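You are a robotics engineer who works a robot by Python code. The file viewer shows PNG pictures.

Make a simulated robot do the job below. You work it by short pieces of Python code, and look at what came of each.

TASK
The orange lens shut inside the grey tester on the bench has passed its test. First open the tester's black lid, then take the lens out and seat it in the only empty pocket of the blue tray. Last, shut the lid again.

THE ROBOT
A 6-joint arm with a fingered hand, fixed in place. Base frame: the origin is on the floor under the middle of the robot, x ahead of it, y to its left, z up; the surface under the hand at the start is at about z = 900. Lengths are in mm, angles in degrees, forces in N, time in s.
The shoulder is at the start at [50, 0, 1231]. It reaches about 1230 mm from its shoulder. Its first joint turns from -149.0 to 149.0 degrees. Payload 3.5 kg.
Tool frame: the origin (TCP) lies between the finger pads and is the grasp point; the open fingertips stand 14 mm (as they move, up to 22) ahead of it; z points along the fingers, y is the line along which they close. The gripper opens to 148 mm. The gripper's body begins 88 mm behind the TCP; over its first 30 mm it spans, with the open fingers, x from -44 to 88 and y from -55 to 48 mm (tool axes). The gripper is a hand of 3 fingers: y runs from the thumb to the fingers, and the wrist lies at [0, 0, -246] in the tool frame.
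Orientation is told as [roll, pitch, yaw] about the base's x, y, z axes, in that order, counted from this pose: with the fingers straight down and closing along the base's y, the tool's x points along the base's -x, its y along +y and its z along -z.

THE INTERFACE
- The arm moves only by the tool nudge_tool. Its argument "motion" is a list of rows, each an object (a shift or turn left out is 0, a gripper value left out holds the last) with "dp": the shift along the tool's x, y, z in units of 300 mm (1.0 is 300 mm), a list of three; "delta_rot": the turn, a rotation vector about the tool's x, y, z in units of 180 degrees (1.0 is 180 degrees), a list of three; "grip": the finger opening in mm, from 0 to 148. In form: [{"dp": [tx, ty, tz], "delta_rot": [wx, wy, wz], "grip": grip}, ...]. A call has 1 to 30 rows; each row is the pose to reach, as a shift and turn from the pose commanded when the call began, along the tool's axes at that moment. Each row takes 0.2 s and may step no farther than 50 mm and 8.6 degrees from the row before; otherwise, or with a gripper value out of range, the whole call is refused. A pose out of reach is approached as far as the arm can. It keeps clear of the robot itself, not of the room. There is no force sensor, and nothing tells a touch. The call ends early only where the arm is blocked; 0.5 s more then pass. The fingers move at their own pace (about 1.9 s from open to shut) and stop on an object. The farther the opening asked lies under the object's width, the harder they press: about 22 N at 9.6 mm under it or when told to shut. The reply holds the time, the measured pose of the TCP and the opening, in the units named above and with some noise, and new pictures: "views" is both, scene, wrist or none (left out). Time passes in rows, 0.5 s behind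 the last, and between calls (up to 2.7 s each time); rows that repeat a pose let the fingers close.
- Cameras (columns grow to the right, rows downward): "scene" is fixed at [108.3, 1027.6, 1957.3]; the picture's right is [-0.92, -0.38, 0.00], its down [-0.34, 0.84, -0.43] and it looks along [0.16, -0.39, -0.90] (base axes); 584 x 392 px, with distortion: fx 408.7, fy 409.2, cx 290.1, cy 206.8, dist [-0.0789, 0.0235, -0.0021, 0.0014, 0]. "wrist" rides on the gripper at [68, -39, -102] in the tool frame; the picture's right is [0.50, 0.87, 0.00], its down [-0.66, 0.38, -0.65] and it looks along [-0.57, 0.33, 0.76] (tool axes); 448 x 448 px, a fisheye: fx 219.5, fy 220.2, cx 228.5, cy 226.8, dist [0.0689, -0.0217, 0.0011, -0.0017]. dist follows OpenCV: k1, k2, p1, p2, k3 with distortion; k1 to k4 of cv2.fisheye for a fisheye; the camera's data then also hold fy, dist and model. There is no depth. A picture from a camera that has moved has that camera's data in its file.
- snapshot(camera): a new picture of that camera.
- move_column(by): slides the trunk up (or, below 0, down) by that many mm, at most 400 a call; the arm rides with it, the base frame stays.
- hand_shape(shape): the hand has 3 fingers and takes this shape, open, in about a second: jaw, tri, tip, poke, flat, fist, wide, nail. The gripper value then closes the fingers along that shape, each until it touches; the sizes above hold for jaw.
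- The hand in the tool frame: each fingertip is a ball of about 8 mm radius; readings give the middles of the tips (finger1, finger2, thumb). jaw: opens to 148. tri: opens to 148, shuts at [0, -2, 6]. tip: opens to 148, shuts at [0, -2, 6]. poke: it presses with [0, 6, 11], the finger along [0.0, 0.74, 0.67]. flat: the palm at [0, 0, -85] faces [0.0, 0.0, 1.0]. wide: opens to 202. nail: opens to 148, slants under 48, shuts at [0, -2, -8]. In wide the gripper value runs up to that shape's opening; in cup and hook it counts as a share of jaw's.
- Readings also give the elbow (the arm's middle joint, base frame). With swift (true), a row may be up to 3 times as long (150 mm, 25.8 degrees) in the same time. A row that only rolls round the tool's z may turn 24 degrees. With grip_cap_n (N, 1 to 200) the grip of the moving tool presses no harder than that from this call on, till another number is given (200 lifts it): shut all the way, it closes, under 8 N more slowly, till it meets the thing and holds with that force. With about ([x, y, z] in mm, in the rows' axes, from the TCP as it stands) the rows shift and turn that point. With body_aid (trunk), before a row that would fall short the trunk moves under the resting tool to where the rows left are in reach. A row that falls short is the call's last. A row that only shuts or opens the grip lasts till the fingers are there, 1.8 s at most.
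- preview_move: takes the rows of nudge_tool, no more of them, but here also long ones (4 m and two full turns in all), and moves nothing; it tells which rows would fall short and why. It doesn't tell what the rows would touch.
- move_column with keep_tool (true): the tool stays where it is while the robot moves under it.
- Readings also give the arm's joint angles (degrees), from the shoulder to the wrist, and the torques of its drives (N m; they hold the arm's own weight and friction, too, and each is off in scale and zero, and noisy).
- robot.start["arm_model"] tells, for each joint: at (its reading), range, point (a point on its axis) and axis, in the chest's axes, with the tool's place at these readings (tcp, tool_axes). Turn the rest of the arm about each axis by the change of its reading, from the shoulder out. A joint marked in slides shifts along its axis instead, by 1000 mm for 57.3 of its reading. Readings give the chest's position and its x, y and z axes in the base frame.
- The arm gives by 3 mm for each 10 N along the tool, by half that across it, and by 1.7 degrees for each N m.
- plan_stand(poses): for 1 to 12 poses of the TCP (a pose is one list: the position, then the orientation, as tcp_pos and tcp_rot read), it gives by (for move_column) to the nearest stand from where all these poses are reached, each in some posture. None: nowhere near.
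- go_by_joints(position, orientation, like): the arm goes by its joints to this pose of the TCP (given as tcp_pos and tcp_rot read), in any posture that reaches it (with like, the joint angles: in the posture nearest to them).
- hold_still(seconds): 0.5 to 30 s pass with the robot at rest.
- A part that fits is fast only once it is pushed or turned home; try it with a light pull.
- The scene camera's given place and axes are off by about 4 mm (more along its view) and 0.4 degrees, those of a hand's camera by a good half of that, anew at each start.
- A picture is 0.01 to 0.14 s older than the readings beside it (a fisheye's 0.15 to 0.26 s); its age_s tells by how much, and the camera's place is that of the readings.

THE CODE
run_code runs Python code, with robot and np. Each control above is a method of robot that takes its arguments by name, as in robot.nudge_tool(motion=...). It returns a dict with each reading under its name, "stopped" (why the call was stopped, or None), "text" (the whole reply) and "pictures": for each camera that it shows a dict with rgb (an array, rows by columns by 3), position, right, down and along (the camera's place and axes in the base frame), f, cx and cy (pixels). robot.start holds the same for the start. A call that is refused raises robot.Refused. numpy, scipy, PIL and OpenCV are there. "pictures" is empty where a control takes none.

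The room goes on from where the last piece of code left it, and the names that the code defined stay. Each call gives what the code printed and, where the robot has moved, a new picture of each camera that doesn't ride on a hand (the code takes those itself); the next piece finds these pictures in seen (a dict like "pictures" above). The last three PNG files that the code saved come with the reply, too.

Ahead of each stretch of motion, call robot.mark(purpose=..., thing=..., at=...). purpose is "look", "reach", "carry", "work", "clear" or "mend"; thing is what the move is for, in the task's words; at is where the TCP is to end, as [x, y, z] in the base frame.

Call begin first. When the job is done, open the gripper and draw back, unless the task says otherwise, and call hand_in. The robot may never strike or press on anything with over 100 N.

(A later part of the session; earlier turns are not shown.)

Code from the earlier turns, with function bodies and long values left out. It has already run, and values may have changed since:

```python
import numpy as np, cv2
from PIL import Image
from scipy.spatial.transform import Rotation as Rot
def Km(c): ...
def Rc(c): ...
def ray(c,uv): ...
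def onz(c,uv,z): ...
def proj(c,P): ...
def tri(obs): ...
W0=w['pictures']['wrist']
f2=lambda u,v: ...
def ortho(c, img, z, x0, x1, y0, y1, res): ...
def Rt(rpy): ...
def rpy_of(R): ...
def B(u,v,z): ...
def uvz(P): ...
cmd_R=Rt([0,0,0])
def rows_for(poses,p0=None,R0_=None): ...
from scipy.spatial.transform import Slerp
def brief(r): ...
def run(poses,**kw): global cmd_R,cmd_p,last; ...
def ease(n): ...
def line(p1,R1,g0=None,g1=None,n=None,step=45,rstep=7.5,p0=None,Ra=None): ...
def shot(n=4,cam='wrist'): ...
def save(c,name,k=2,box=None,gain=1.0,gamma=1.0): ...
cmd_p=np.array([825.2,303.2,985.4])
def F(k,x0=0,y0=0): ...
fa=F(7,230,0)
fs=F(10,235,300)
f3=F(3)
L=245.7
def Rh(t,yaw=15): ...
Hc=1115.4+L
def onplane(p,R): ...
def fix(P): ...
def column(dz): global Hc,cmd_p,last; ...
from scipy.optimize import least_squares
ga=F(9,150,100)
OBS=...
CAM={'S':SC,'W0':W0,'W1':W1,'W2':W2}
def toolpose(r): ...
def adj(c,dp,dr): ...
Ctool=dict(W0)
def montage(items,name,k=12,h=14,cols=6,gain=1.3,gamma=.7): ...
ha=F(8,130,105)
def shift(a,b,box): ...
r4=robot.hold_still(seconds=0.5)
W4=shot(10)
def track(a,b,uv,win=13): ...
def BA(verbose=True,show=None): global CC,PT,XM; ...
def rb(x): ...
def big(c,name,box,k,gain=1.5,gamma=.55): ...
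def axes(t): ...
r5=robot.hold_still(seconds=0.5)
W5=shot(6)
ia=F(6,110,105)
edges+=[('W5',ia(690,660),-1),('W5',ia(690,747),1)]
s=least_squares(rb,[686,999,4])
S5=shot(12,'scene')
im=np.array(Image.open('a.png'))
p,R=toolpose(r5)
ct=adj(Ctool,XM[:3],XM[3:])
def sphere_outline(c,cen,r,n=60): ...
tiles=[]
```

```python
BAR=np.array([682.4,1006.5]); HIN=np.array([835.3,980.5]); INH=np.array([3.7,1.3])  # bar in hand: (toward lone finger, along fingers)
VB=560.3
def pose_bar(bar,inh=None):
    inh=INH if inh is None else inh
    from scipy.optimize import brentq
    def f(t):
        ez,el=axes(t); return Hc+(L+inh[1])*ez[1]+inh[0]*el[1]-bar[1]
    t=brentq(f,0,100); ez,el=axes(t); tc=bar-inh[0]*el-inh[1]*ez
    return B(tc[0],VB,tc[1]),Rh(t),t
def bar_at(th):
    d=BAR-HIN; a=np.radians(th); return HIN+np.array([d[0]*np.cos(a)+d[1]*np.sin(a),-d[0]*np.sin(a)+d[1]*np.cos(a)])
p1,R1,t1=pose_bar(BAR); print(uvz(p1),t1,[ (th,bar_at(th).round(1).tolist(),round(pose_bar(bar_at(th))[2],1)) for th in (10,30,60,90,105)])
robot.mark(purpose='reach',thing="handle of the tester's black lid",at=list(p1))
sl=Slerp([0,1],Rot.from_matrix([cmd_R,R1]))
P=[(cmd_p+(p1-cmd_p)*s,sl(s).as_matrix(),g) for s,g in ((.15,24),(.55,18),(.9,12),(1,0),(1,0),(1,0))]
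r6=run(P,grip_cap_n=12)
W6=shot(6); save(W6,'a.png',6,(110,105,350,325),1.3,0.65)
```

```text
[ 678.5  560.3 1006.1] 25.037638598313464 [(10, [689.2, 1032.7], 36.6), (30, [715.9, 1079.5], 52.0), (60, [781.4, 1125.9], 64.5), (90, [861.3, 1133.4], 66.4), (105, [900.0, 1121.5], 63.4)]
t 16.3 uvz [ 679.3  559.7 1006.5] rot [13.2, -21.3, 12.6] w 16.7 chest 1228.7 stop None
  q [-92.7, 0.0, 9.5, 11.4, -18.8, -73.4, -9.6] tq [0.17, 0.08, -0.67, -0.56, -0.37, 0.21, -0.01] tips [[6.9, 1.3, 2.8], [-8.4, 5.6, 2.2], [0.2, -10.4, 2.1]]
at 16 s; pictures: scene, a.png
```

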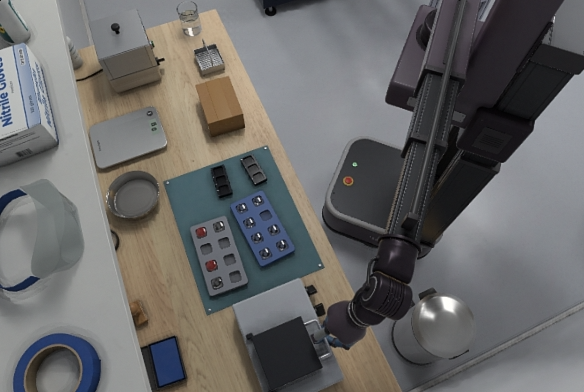

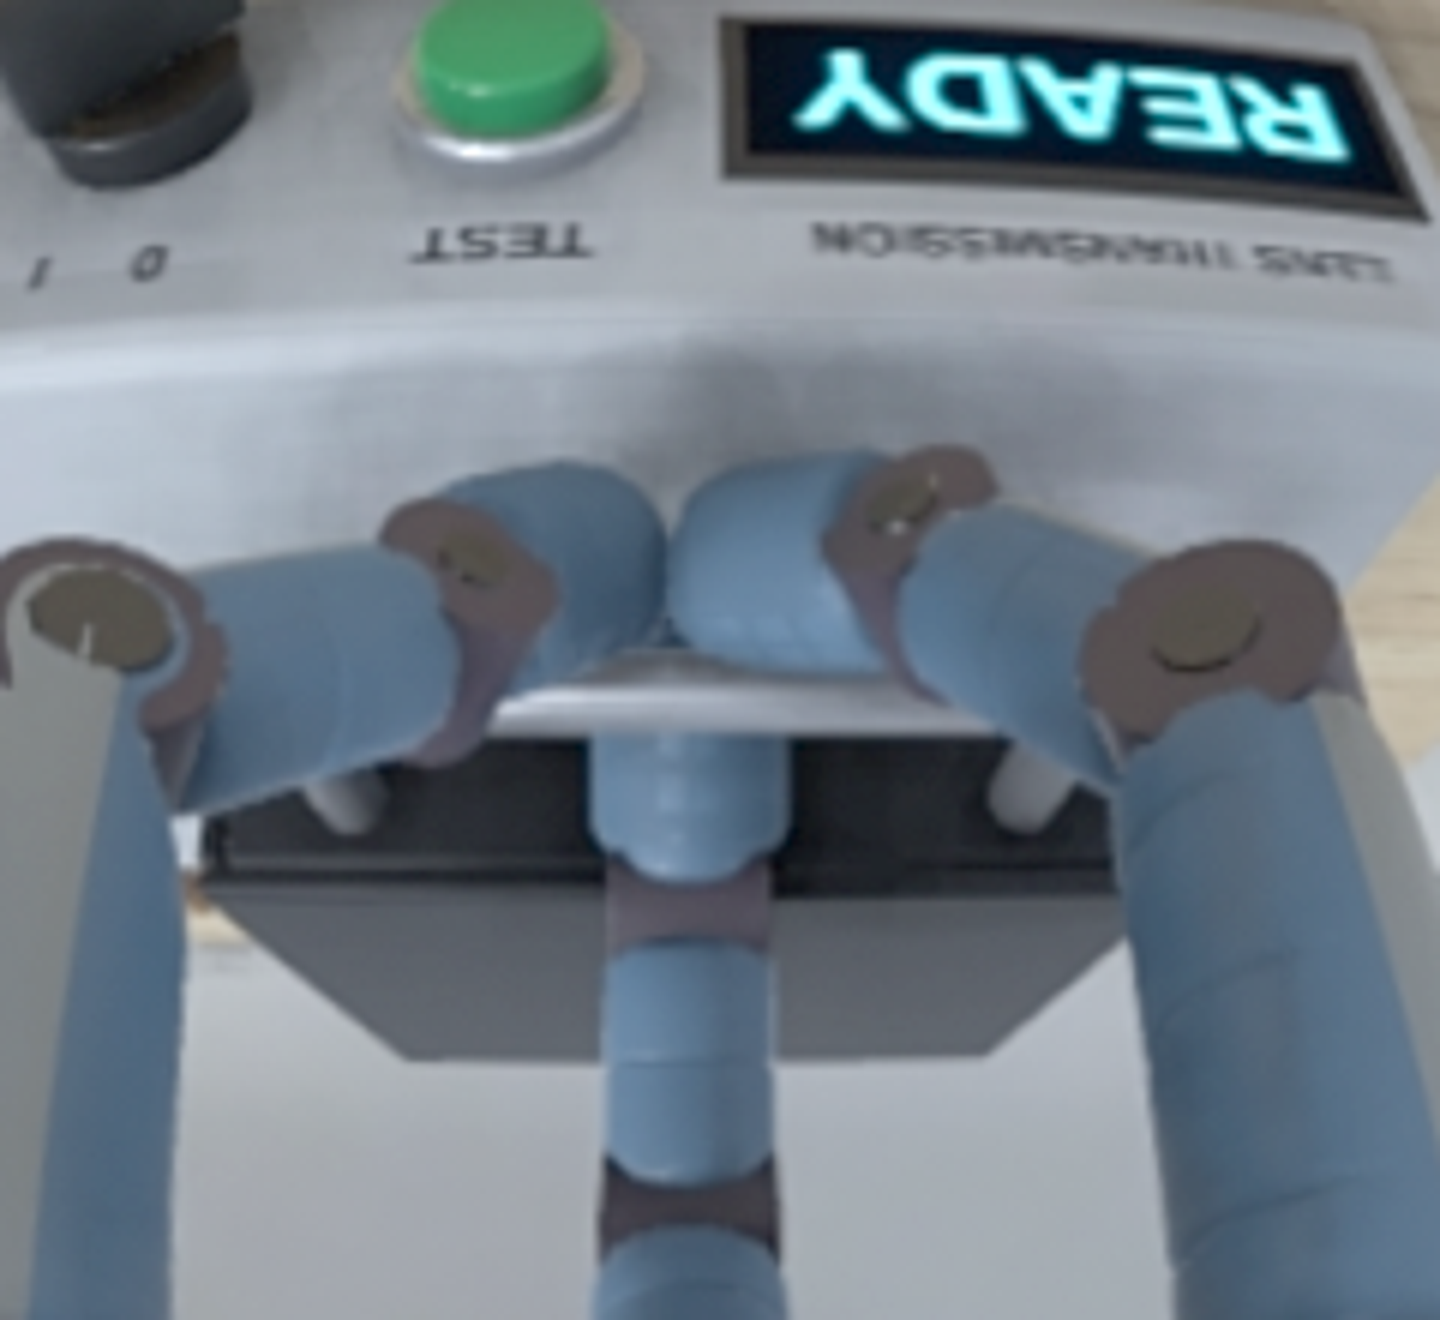

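```python
def arc(ths,g=0): 
    out=[]
    for th in ths:
        p,R,t=pose_bar(bar_at(th)); out.append((p,R,g))
    return out
P=arc([1.5,4,8,12.5,17.5,23,29,35,41,46,50])
pv=robot.preview_move(motion=rows_for(arc([5,10,20,30,40,50,60,70,80,90,100,110]))); print(pv['text'])
robot.mark(purpose='work',thing="tester's black lid",at=list(arc([100])[0][0]))
r7=run(P)
W7=shot(6); save(W7,'a.png',3,None,1.3,0.7)
```

```text
every row is in reach
fingertips at the last pose, as now bent (base frame): [[243.0, 1043.0, 1107.0], [252.0, 1045.0, 1120.0], [253.0, 1033.0, 1107.0]]
t 19.2 uvz [ 757.9  559.5 1110.4] rot [42.3, -49.3, -5.3] w 7.7 chest 1229.5 stop None
  q [-94.6, 0.0, 8.8, 10.7, -54.3, -55.5, 7.9] tq [-2.92, 0.09, -1.57, -1.43, -1.89, 1.29, 0.02] tips [[4.5, 2.3, 3.1], [-4.6, 3.0, 3.0], [-0.3, -8.3, 4.3]]
at 19 s; pictures: scene, a.png
```

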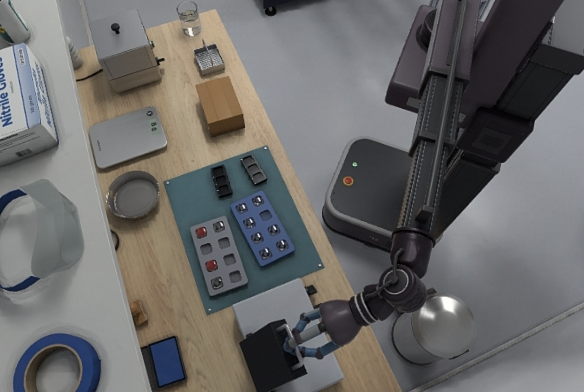

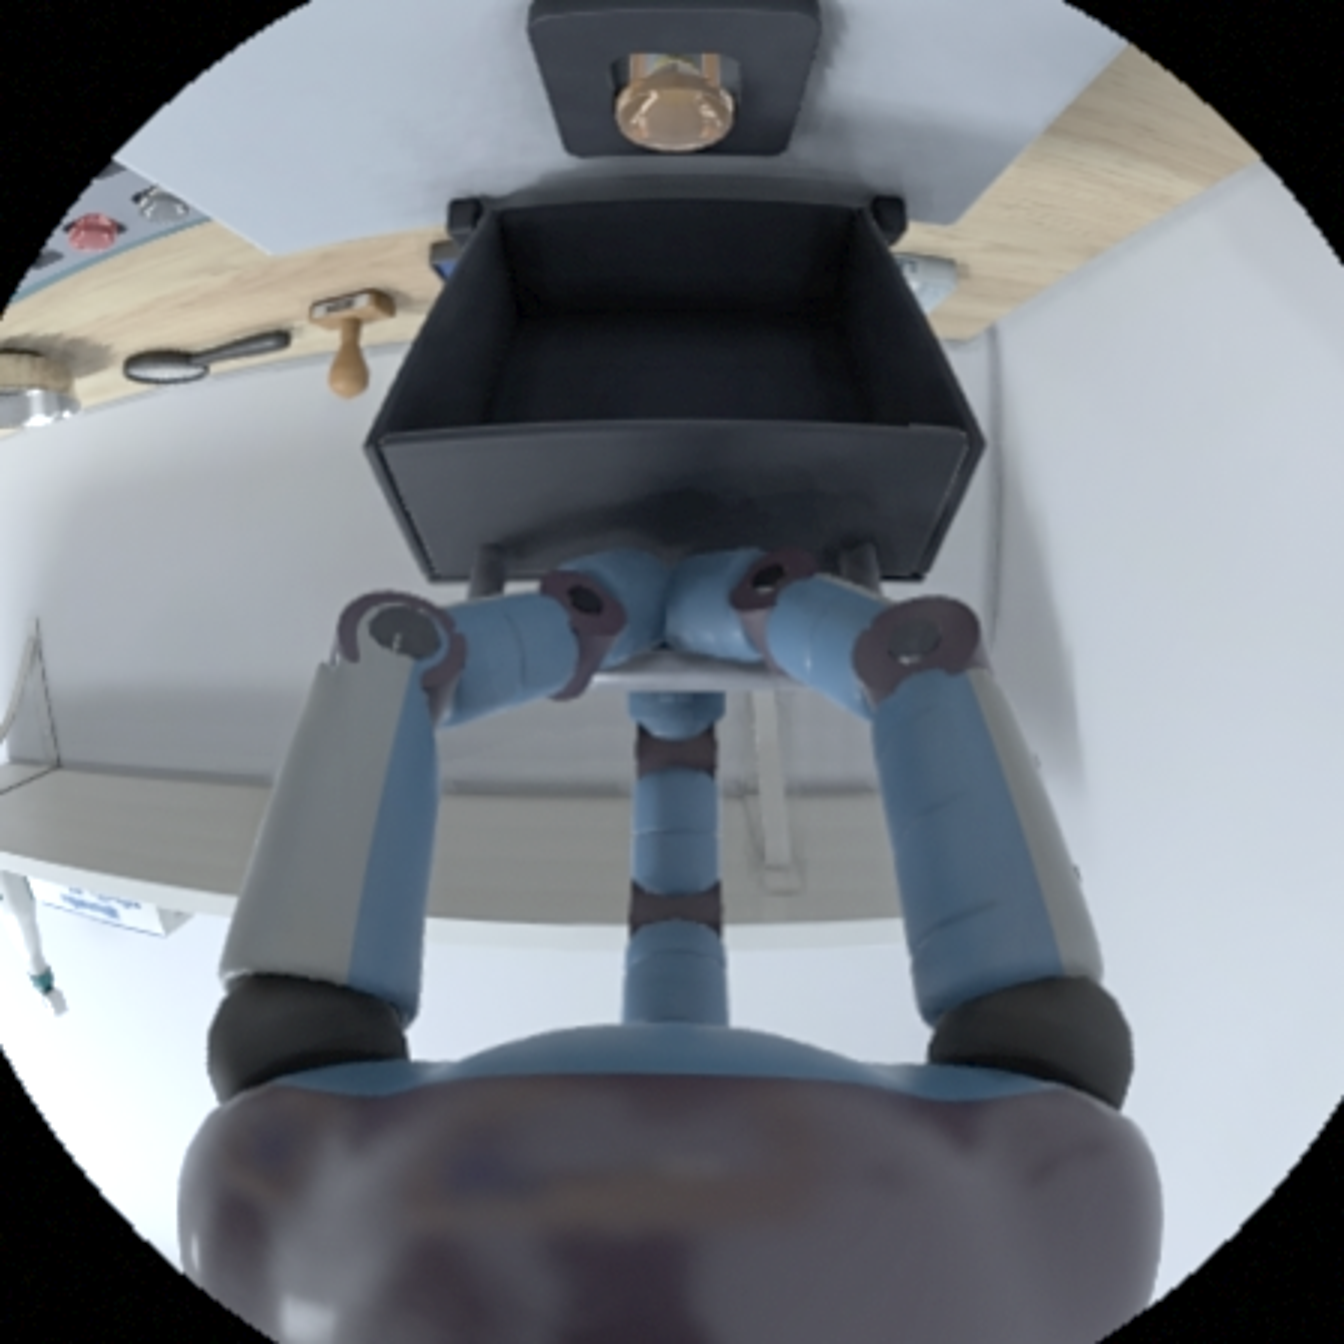

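```python
def edgepos(c,uvR,uvL,width=119.0):
    o=uvz(c['position']);a=uvz(ray(c,uvR));b=uvz(ray(c,uvL))
    def f(x): 
        return np.r_[proj(c,B(x[0],x[2]-width/2,x[1]))-uvR,proj(c,B(x[0],x[2]+width/2,x[1]))-uvL]
    s=least_squares(f,[750,1050,560]);return s.x,s.fun
c7=adj(W7,XM[:3],XM[3:])
print('cmd',uvz(cmd_p),'cam',uvz(c7['position']))
e1=edgepos(c7,f3(364,443),f3(986,443));e2=edgepos(c7,f3(429,582),f3(923,580));print(e1,e2,np.linalg.norm(e1[0]-e2[0]))
def rot2(p,h,th):
    d=np.array(p)-h;a=np.radians(th);return h+np.array([d[0]*np.cos(a)+d[1]*np.sin(a),-d[0]*np.sin(a)+d[1]*np.cos(a)])
for th in (46,48,50,52): print(th,rot2([713.3,974.5],HIN,th),rot2([713.3,1017.5],HIN,th),rot2([829.7,974.5],HIN,th),bar_at(th))
print('back rim',edgepos(c7,f3(494,212),f3(862,208)))
save(W7,'a.png',8,(130,0,320,160),1.6,0.55)
print('blocks',proj(c7,[B(u,v,z) for u,v,z in [(828.5,487,974),(828.5,487,988),(842.5,487,988),(828.5,632,974),(828.5,632,988),(842.5,632,988)]])*8-[130*8,0])
print(uvz(onz(c7,f3(272,254),973.5)),uvz(onz(c7,f3(118,157),973.5)))
```

```text
cmd [ 754.   560.3 1111.7] cam [ 630.8  561.9 1091.8]
(array([ 751.4, 1070.8,  559.7]), array([ 0.1,  0.5,  0. , -0.5])) (array([ 784.1, 1099.6,  559.5]), array([-0. , -0.1, -0. ,  0.1])) 43.48129233725094
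46 [ 746.2 1064.1] [ 777.2 1094. ] [827.1 980.4] [ 747.8 1108.5]
48 [ 749.2 1067.1] [ 781.2 1095.9] [827.1 980.6] [ 752.3 1111.5]
50 [ 752.3 1070.1] [ 785.2 1097.7] [827.1 980.9] [ 756.9 1114.3]
52 [ 755.5 1072.9] [ 789.3 1099.4] [827.1 981.2] [ 761.7 1117. ]
back rim (array([836. , 979.9, 559.5]), array([-0. , -0.3, -0. ,  0.3]))
blocks [[ 156.9  504.6]
 [ 149.3  604.9]
 [ 185.6  650.9]
 [1372.6  497.6]
 [1380.   598.1]
 [1345.7  644.8]]
[850.1 406.  973.5] [760.9 407.4 973.5]
at 19 s; pictures: a.png
```

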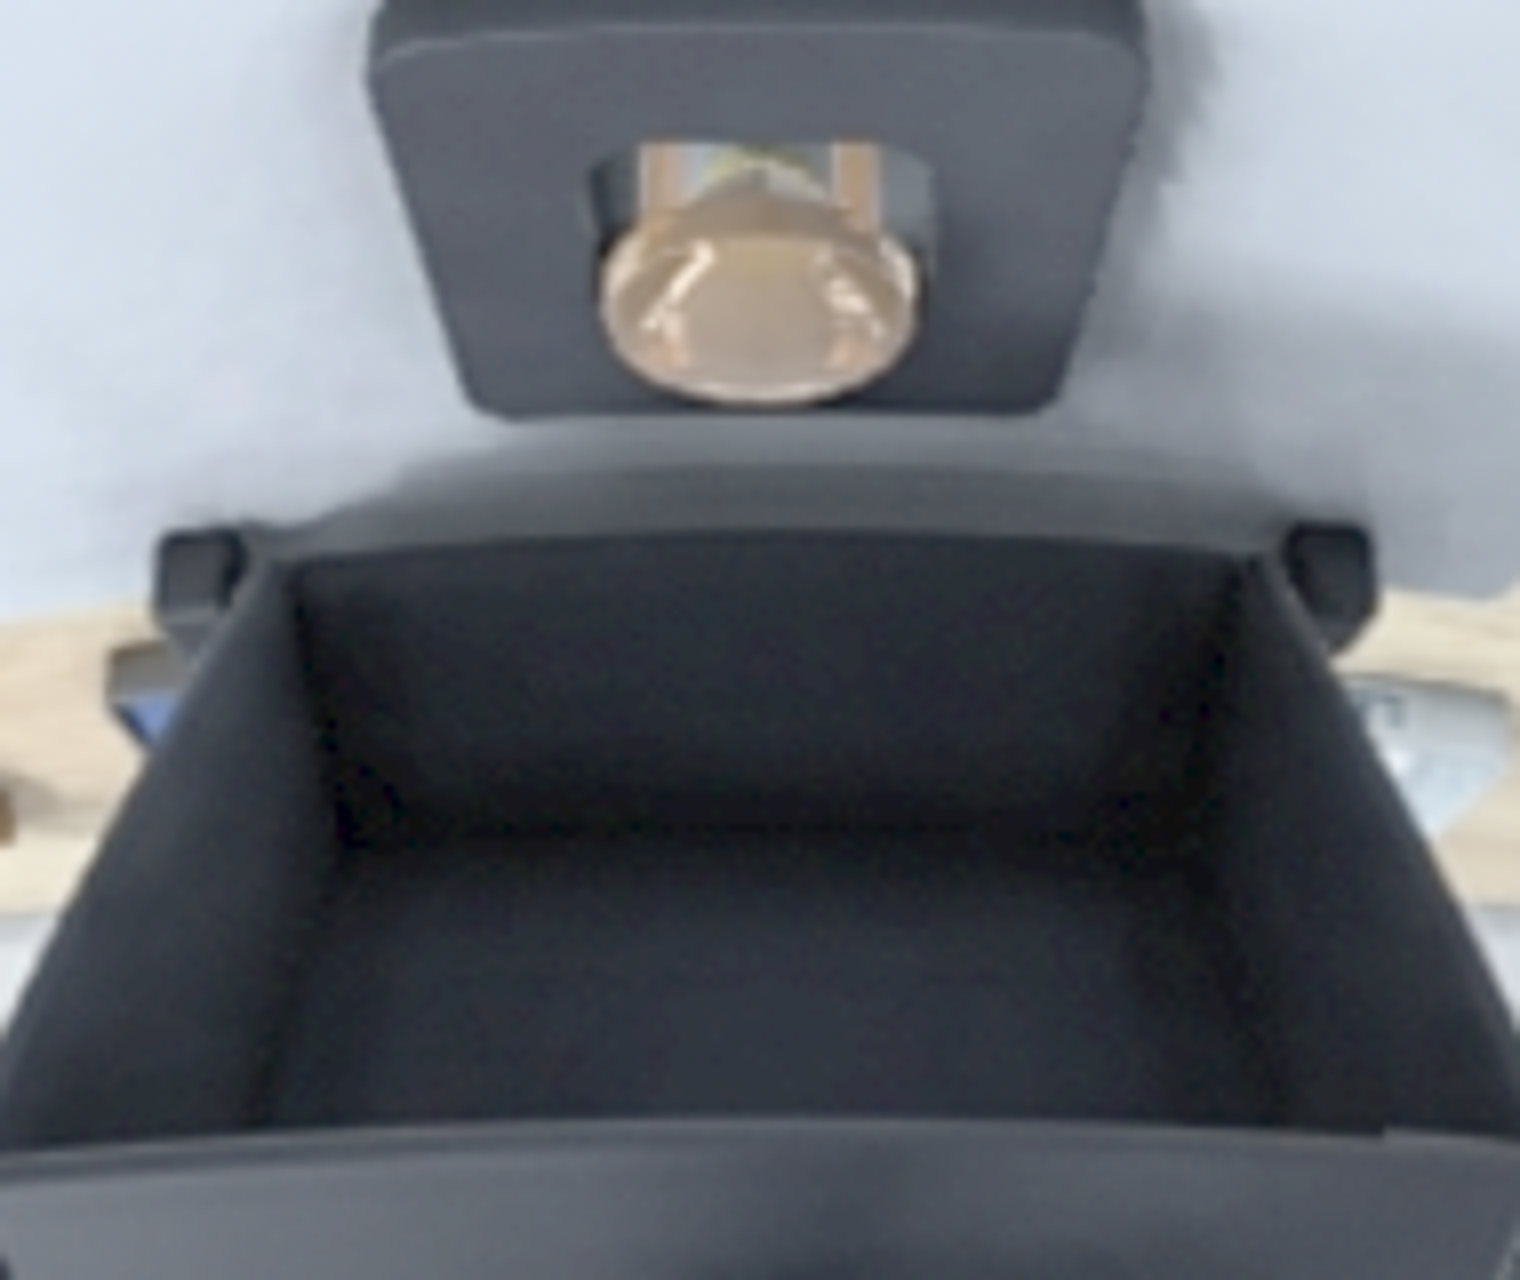

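```python
INH=np.array([2.6,-3.0])
P=arc([53,58,64,70,76,82,87,91,93])
r8=run(P)
W8=shot(6); save(W8,'a.png',3,None,1.3,0.7); print(uvz(cmd_p))
```

```text
t 21.4 uvz [ 871.3  560.5 1126.9] rot [48.6, -52.2, -10.3] w 0.0 chest 1228.2 stop None
  q [-89.3, 0.0, 11.0, 12.8, -57.7, -49.2, 7.8] tq [0.95, 0.07, 0.56, 0.71, -0.79, 0.53, -0.07] tips [[3.5, 2.6, 5.5], [-6.2, 2.5, 5.0], [-0.1, -7.2, 6.3]]
[ 870.9  560.3 1128.2]
at 21 s; pictures: scene, a.png
```

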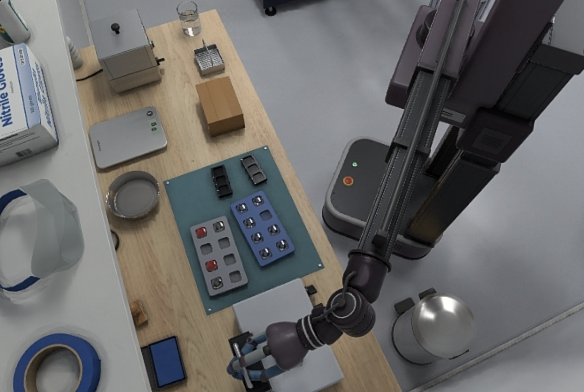

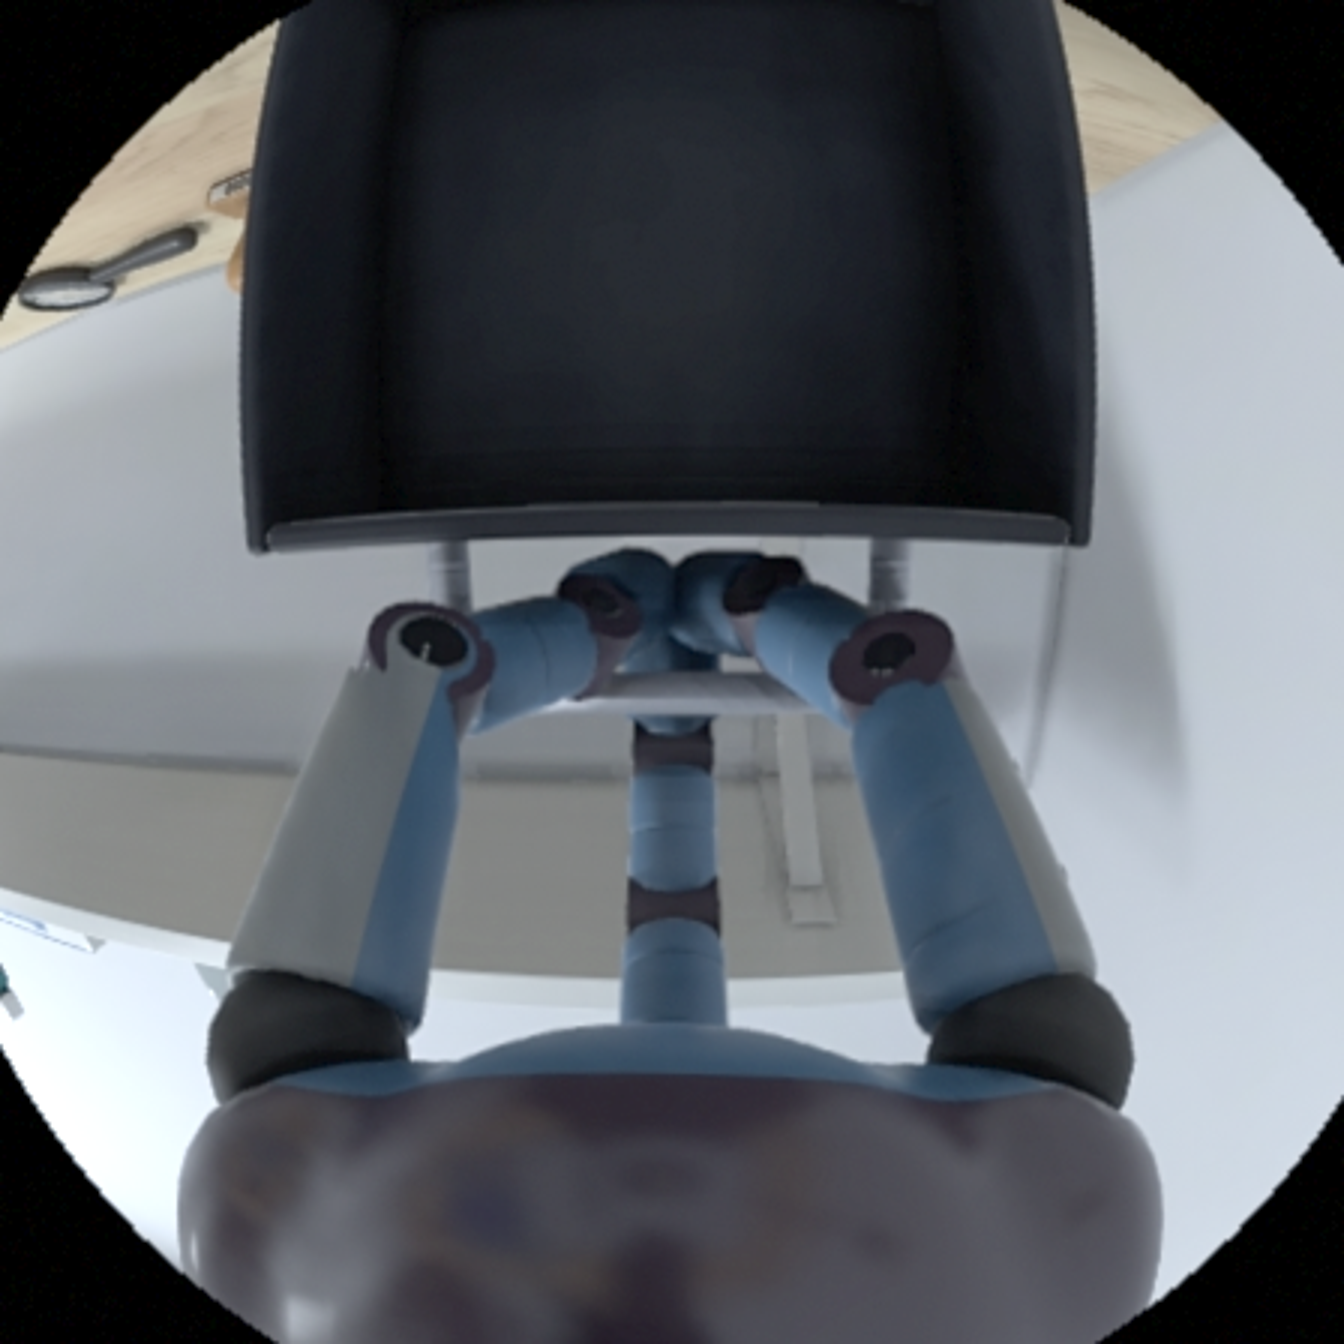

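```python
c8=adj(W8,XM[:3],XM[3:])
e=edgepos(c8,f3(247,553),f3(1091,547));print(e)
def lidang(rim): 
    a=np.array(rim[:2])-HIN;b=np.array([713.3,974.5])-HIN
    return np.degrees(np.arctan2(b[1],b[0])-np.arctan2(a[1],a[0]))%360,np.linalg.norm(a),np.linalg.norm(b)
print(lidang(e[0]))
th=lidang(e[0])[0];b=bar_at(th);p,R=toolpose(r8);print('bar',b,'in tool',R.T@(B(b[0],560,b[1])-p),proj(c8,B(b[0],560,b[1]))*3)
S8=shot(6,'scene');save(S8,'a.png',10,(210,290,350,392),1.5,.6)
ja=F(8,130,0)
for z in (985,990,995,1000): print(z,uvz(onz(c7,np.array([ja(760,300),ja(600,295),ja(920,290),ja(760,142),ja(760,22),ja(760,412),ja(590,185),ja(935,185)]),z))[:,:2].ravel())
```

```text
(array([ 716.3, 1070.5,  562.6]), array([ 0.3, -1.7,  0.4,  1.7]))
(np.float64(39.919596265843495), np.float64(149.26168013301572), np.float64(122.14745187681976))
bar [ 734.7 1098.6] in tool [  69.8  -41.6 -113.4] [ 7383.4 -5848.9]
985 [779.6 559.5 778.  545.3 777.6 573.7 756.4 559.8 741.6 560.  799.6 559.2 761.5 546.  761.9 573.9]
990 [772.6 559.6 771.2 546.1 770.8 573.1 750.5 559.9 736.4 560.1 791.7 559.3 755.4 546.7 755.7 573.3]
995 [765.6 559.7 764.3 546.8 763.9 572.6 744.6 560.  731.2 560.2 783.8 559.4 749.3 547.5 749.6 572.8]
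1000 [758.7 559.8 757.4 547.6 757.  572.  738.8 560.1 726.  560.3 775.9 559.6 743.2 548.2 743.5 572.2]
at 21 s; pictures: a.png
```

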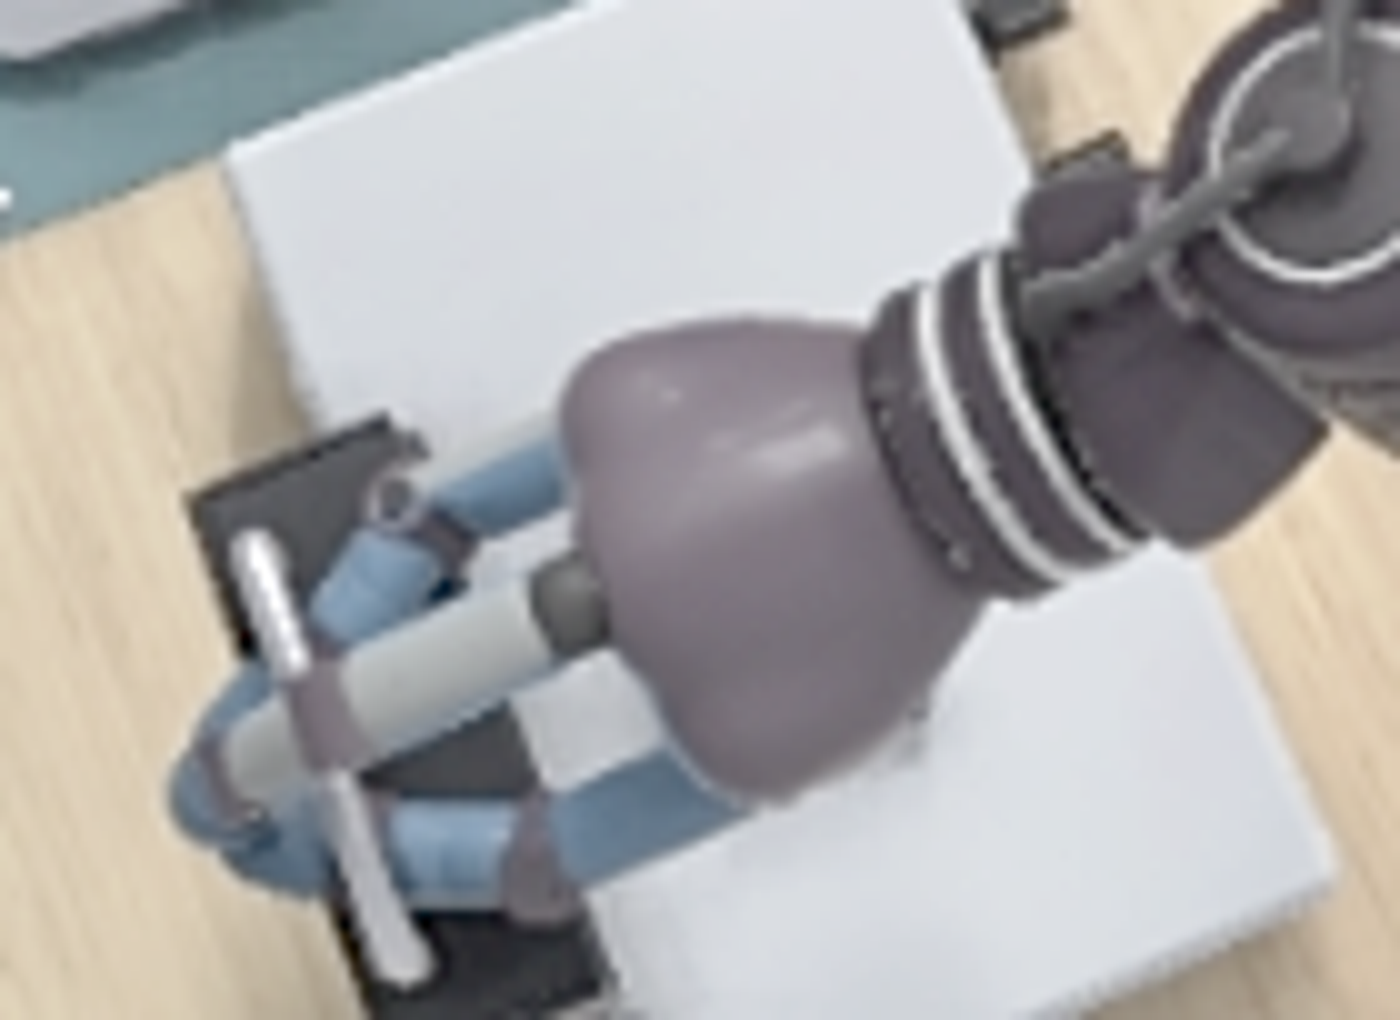

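```python
def edgepos(c,uvR,uvL,width=119.0):
    o=np.array(c['position']);a=ray(c,uvR);b=ray(c,uvL);D=width/np.linalg.norm(a-b);g=uvz(o+D*(a+b)/2)
    f=lambda x:np.r_[proj(c,B(x[0],x[2]-width/2,x[1]))-uvR,proj(c,B(x[0],x[2]+width/2,x[1]))-uvL]
    s=least_squares(f,[g[0],g[2],g[1]]);return s.x,s.fun
e=edgepos(c8,f3(247,553),f3(1091,547));print(e,lidang(e[0]))
th=lidang(e[0])[0];b=bar_at(th);p,R=toolpose(r8);print('bar',b,'in tool',R.T@(B(b[0],560,b[1])-p),proj(c8,B(b[0],560,b[1]))*3)
ka=F(10,210,290)
print(uvz(onz(CC['S'],np.array([ka(250,545),ka(410,965)]),1134)),uvz(onz(CC['S'],np.array([ka(388,413),ka(185,497)]),1103)))
```

```text
(array([ 829.2, 1104.7,  559.9]), array([ 0. ,  0.1,  0. , -0.1])) (np.float64(90.01734221798438), np.float64(124.36074947201088), np.float64(122.14745187681976))
bar [ 861.3 1133.4] in tool [ -1.9   0.5 -11.7] [669.5 678.7]
[[ 861.8  519.4 1134. ]
 [ 860.3  601.7 1134. ]] [[ 829.6  501.  1103. ]
 [ 872.9  500.9 1103. ]]
at 21 s; pictures: none, as the robot has not moved
```

```python
INH=np.array([2.2,-11.7])
r9=run(arc([91.5,93.5,95.5,97,97]))
W9=shot(6); save(W9,'a.png',3,None,1.3,0.7); print(uvz(cmd_p))
S9=shot(6,'scene');save(S9,'b.png',10,(210,290,350,392),1.5,.6)
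```

```text
t 22.7 uvz [ 890.4  559.7 1121.5] rot [46.4, -51.4, -8.1] w 0.0 chest 1228.2 stop None
  q [-88.2, 0.0, 11.4, 13.2, -54.9, -48.6, 5.2] tq [-0.07, 0.11, 0.89, 0.94, -0.5, 0.68, -0.04] tips [[3.5, 2.6, 5.5], [-6.2, 2.5, 5.0], [-0.1, -7.2, 6.3]]
[ 889.3  560.3 1122. ]
at 23 s; pictures: scene, a.png, b.png
```

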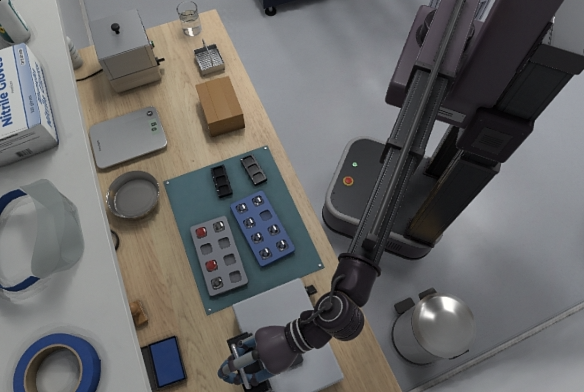

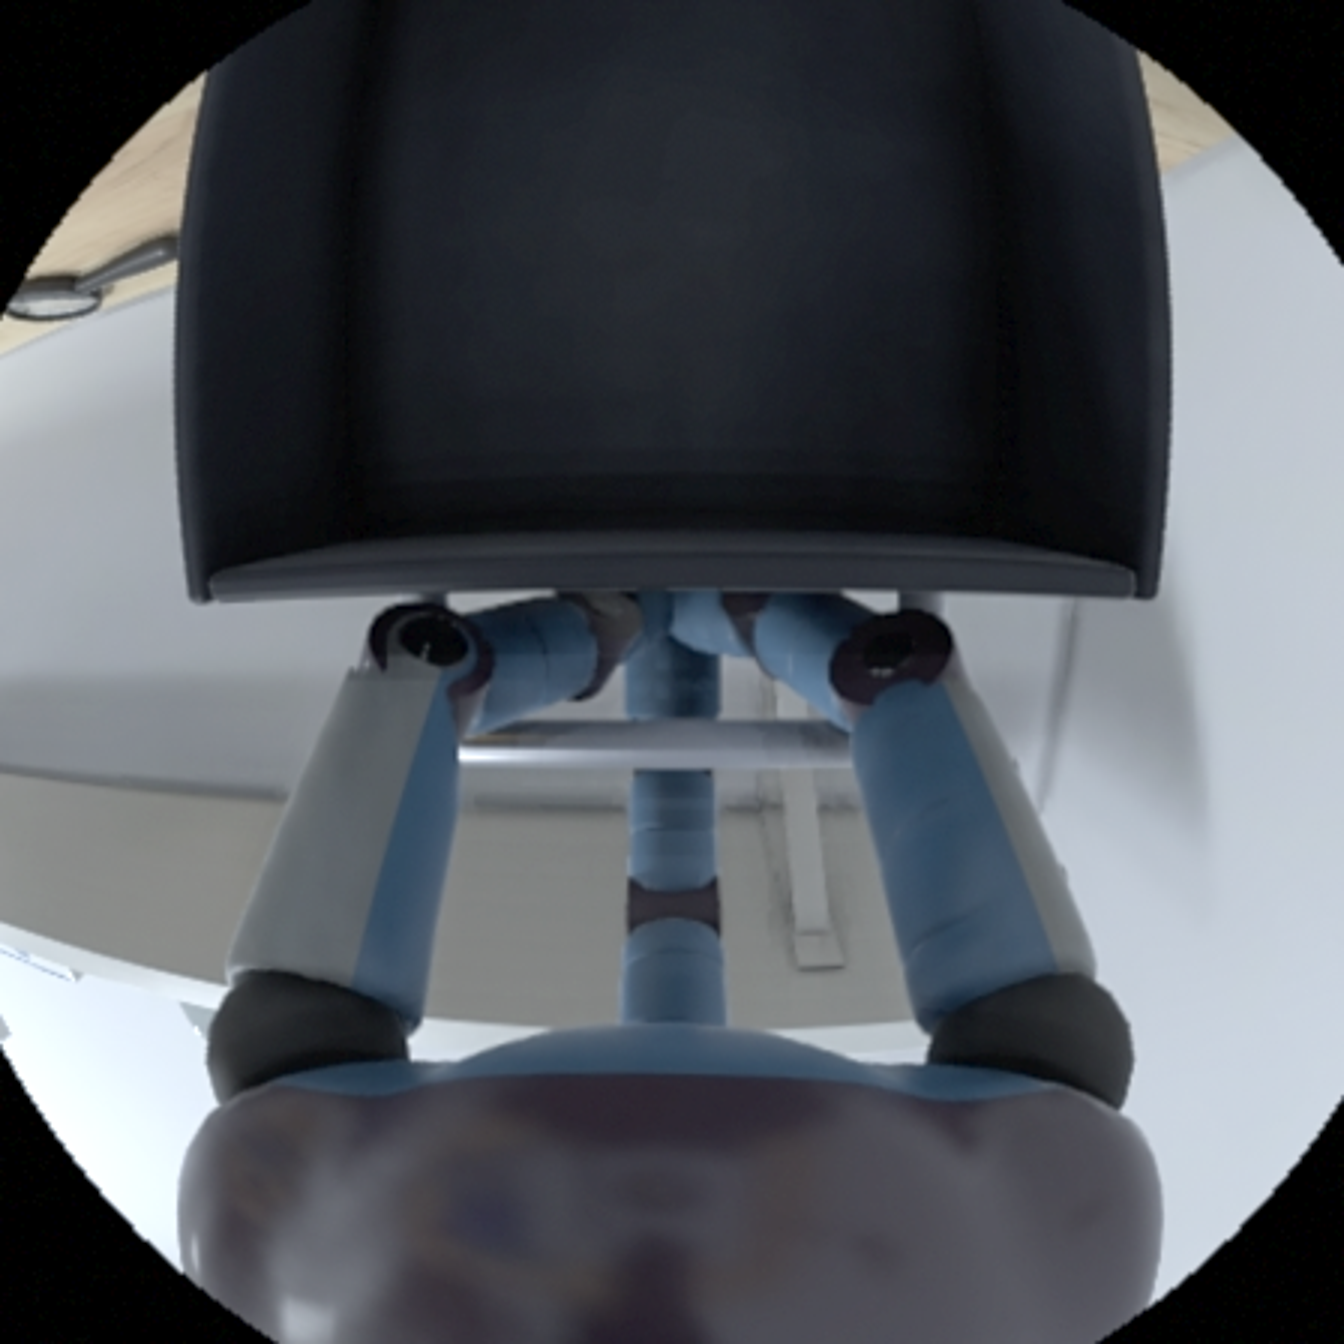

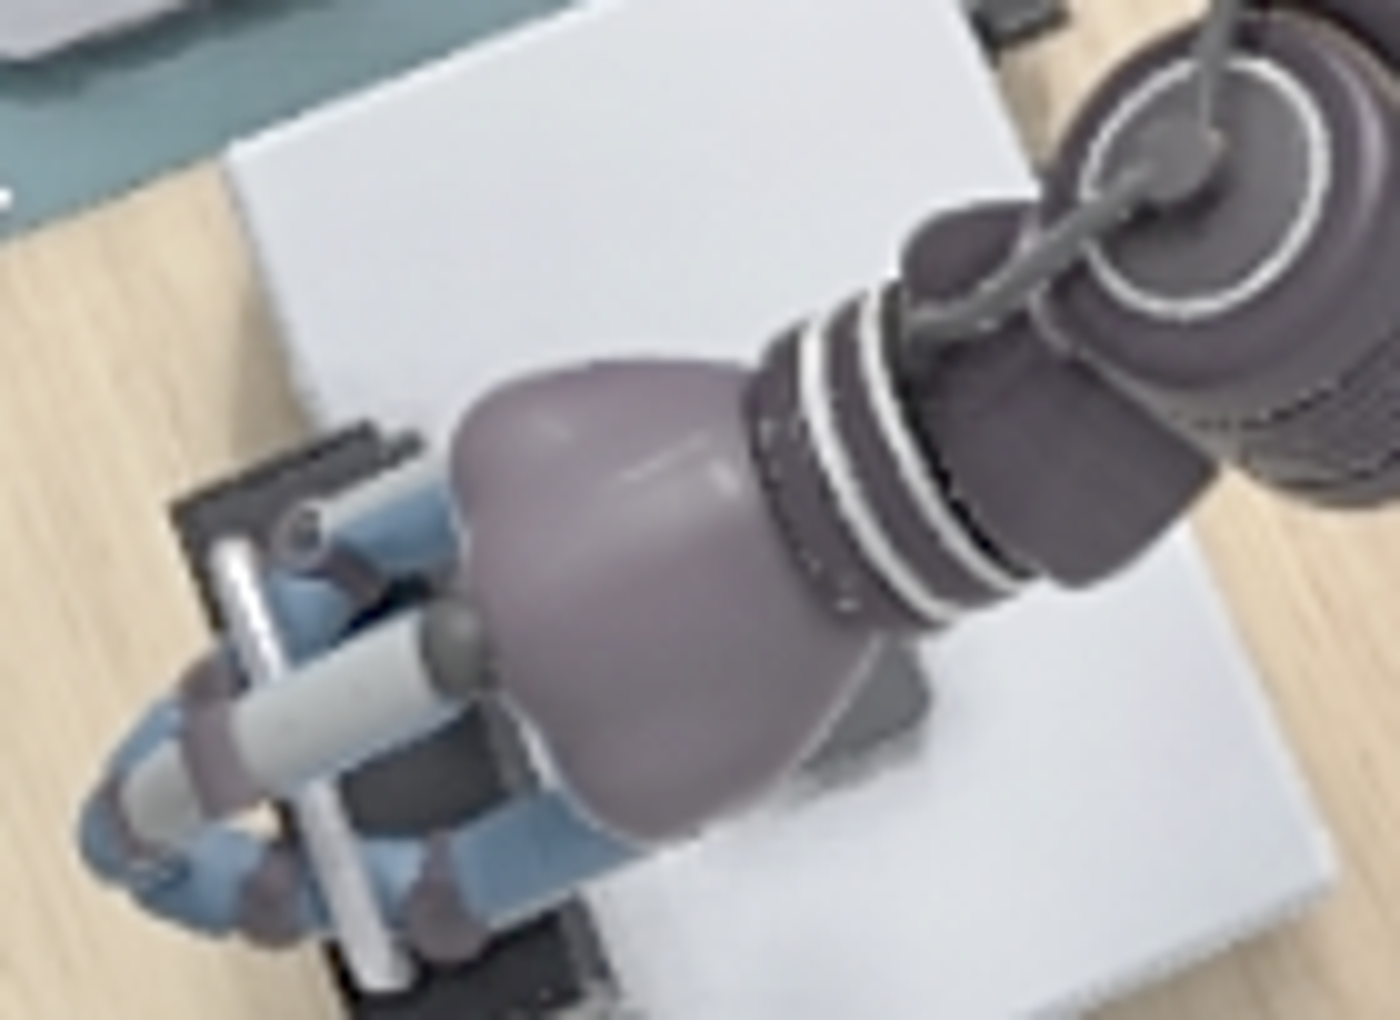

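```python
c9=adj(W9,XM[:3],XM[3:])
e=edgepos(c9,f3(190,603),f3(1158,599));print(e,lidang(e[0]))
print(uvz(onz(CC['S'],np.array([ka(230,552),ka(390,975)]),1133)),uvz(onz(CC['S'],np.array([ka(372,422),ka(167,505)]),1103)))
th9=lidang(e[0])[0];b=bar_at(th9);p,R=toolpose(r9);print('bar',b,'in tool',R.T@(B(b[0],560,b[1])-p),proj(c9,B(b[0],560,b[1]))*3)
for nm,uv in dict(dj0=f3(603,598),mj0=f3(432,640),dj28=ha(343,675),mj28=f3(338,610),dj60=f3(450,543),mj60=f3(263,600)).items():
    d=ray(ct,uv);o=ct['position'];print(nm,o+d*(8.5-o[0])/d[0])
d=ray(c9,f3(670,743));o=uvz(c9['position']);d=uvz(d);print('bar ray at u',o+d*(b[0]-o[0])/d[0])
```

```text
(array([ 834.2, 1105.3,  560.1]), array([ 0. ,  0.2,  0. , -0.2])) (np.float64(92.30968496730355), np.float64(124.75787975702788), np.float64(122.14745187681976))
[[ 865.8  519.  1133. ]
 [ 864.4  601.8 1133. ]] [[ 833.2  501.4 1103. ]
 [ 876.8  501.  1103. ]]
bar [ 867.4 1132.2] in tool [  0.3   0.2 -25.3] [673.3 725.9]
dj0 [  8.5 -17.8 -12.4]
mj0 [  8.5 -39.7 -37.8]
dj28 [  8.5 -32.4 -14.5]
mj28 [  8.5 -52.1 -39.6]
dj60 [  8.5 -43.7 -16. ]
mj60 [  8.5 -60.9 -43.2]
bar ray at u [ 867.4  559.3 1135. ]
at 23 s; pictures: none, as the robot has not moved
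```

```python
HIN=np.array([836.0,982.3]); BOPEN=np.array([866.3,1135.0])
P=[]
for l,z,g in [(2.3,-22,0),(2.6,-16,3),(3.2,-10,11),(4,-4.5,19),(5,1.5,26),(6,9,29),(6,20,33),(6,36,37)]:
    p,R,t=pose_bar(BOPEN,np.array([l,z]));P.append((p,R,g));print(uvz(p),round(t,1))
def pose_uz(u,z,v=None,yaw=15):
    t=np.degrees(np.arccos(np.clip((Hc-z)/L,-1,1)));return B(u,VB if v is None else v,z),Rh(t,yaw)
for u,z in [(807,1144),(785,1131),(771,1110),(765,1087),(763,1066),(763,1051),(763,1043),(763,1041),(763,1041)]:
    P.append(pose_uz(u,z)+(42,))
pv=robot.preview_move(motion=rows_for(P));print(pv['text'])
robot.mark(purpose='clear',thing="tester's black lid",at=list(P[7][0]))
if 'would fall short' not in pv['text']:
    run(P[:8])
    robot.mark(purpose='reach',thing="orange lens",at=list(B(771,560,992)))
    r10=run(P[8:])
    W10=shot(8); save(W10,'a.png',3,None,1.3,0.7); save(W10,'b.png',10,(165,110,285,240),1.4,0.65)
    S10=shot(8,'scene');save(S10,'c.png',10,(210,290,350,392),1.5,.6)
```

```text
[ 885.2  560.3 1123.5] 64.6
[ 879.7  560.3 1125.9] 65.3
[ 874.1  560.3 1128. ] 65.8
[ 868.8  560.3 1129.5] 66.2
[ 862.9  560.3 1131. ] 66.6
[ 855.7  560.3 1133. ] 67.1
[ 845.5  560.3 1136.9] 68.1
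[ 830.5  560.3 1142.1] 69.4
every row is in reach
fingertips at the last pose, as now bent (base frame): [[143.0, 941.0, 1035.0], [150.0, 942.0, 1042.0], [149.0, 933.0, 1034.0]]
t 24.9 uvz [ 832.8  560.2 1141.2] rot [53.0, -54.1, -13.7] w 35.5 chest 1228.7 stop None
  q [-91.4, 0.0, 10.1, 11.8, -62.5, -49.8, 11.5] tq [-0.48, 0.09, -0.47, -0.41, -0.82, 0.42, 0.04] tips [[22.7, 13.1, 6.1], [-23.7, 12.9, 6.4], [0.1, -26.3, 6.2]]
t 26.9 uvz [ 764.   559.1 1040.2] rot [22.9, -34.0, 7.9] w 40.8 chest 1228.7 stop None
  q [-91.2, 0.0, 10.2, 11.9, -31.5, -63.6, -6.2] tq [0.45, 0.11, -0.15, 0.19, -0.4, 0.3, -0.06] tips [[24.8, 14.7, 5.8], [-25.1, 16.2, 6.5], [0.2, -28.5, 5.8]]
at 27 s; pictures: scene, a.png, b.png, c.png
```

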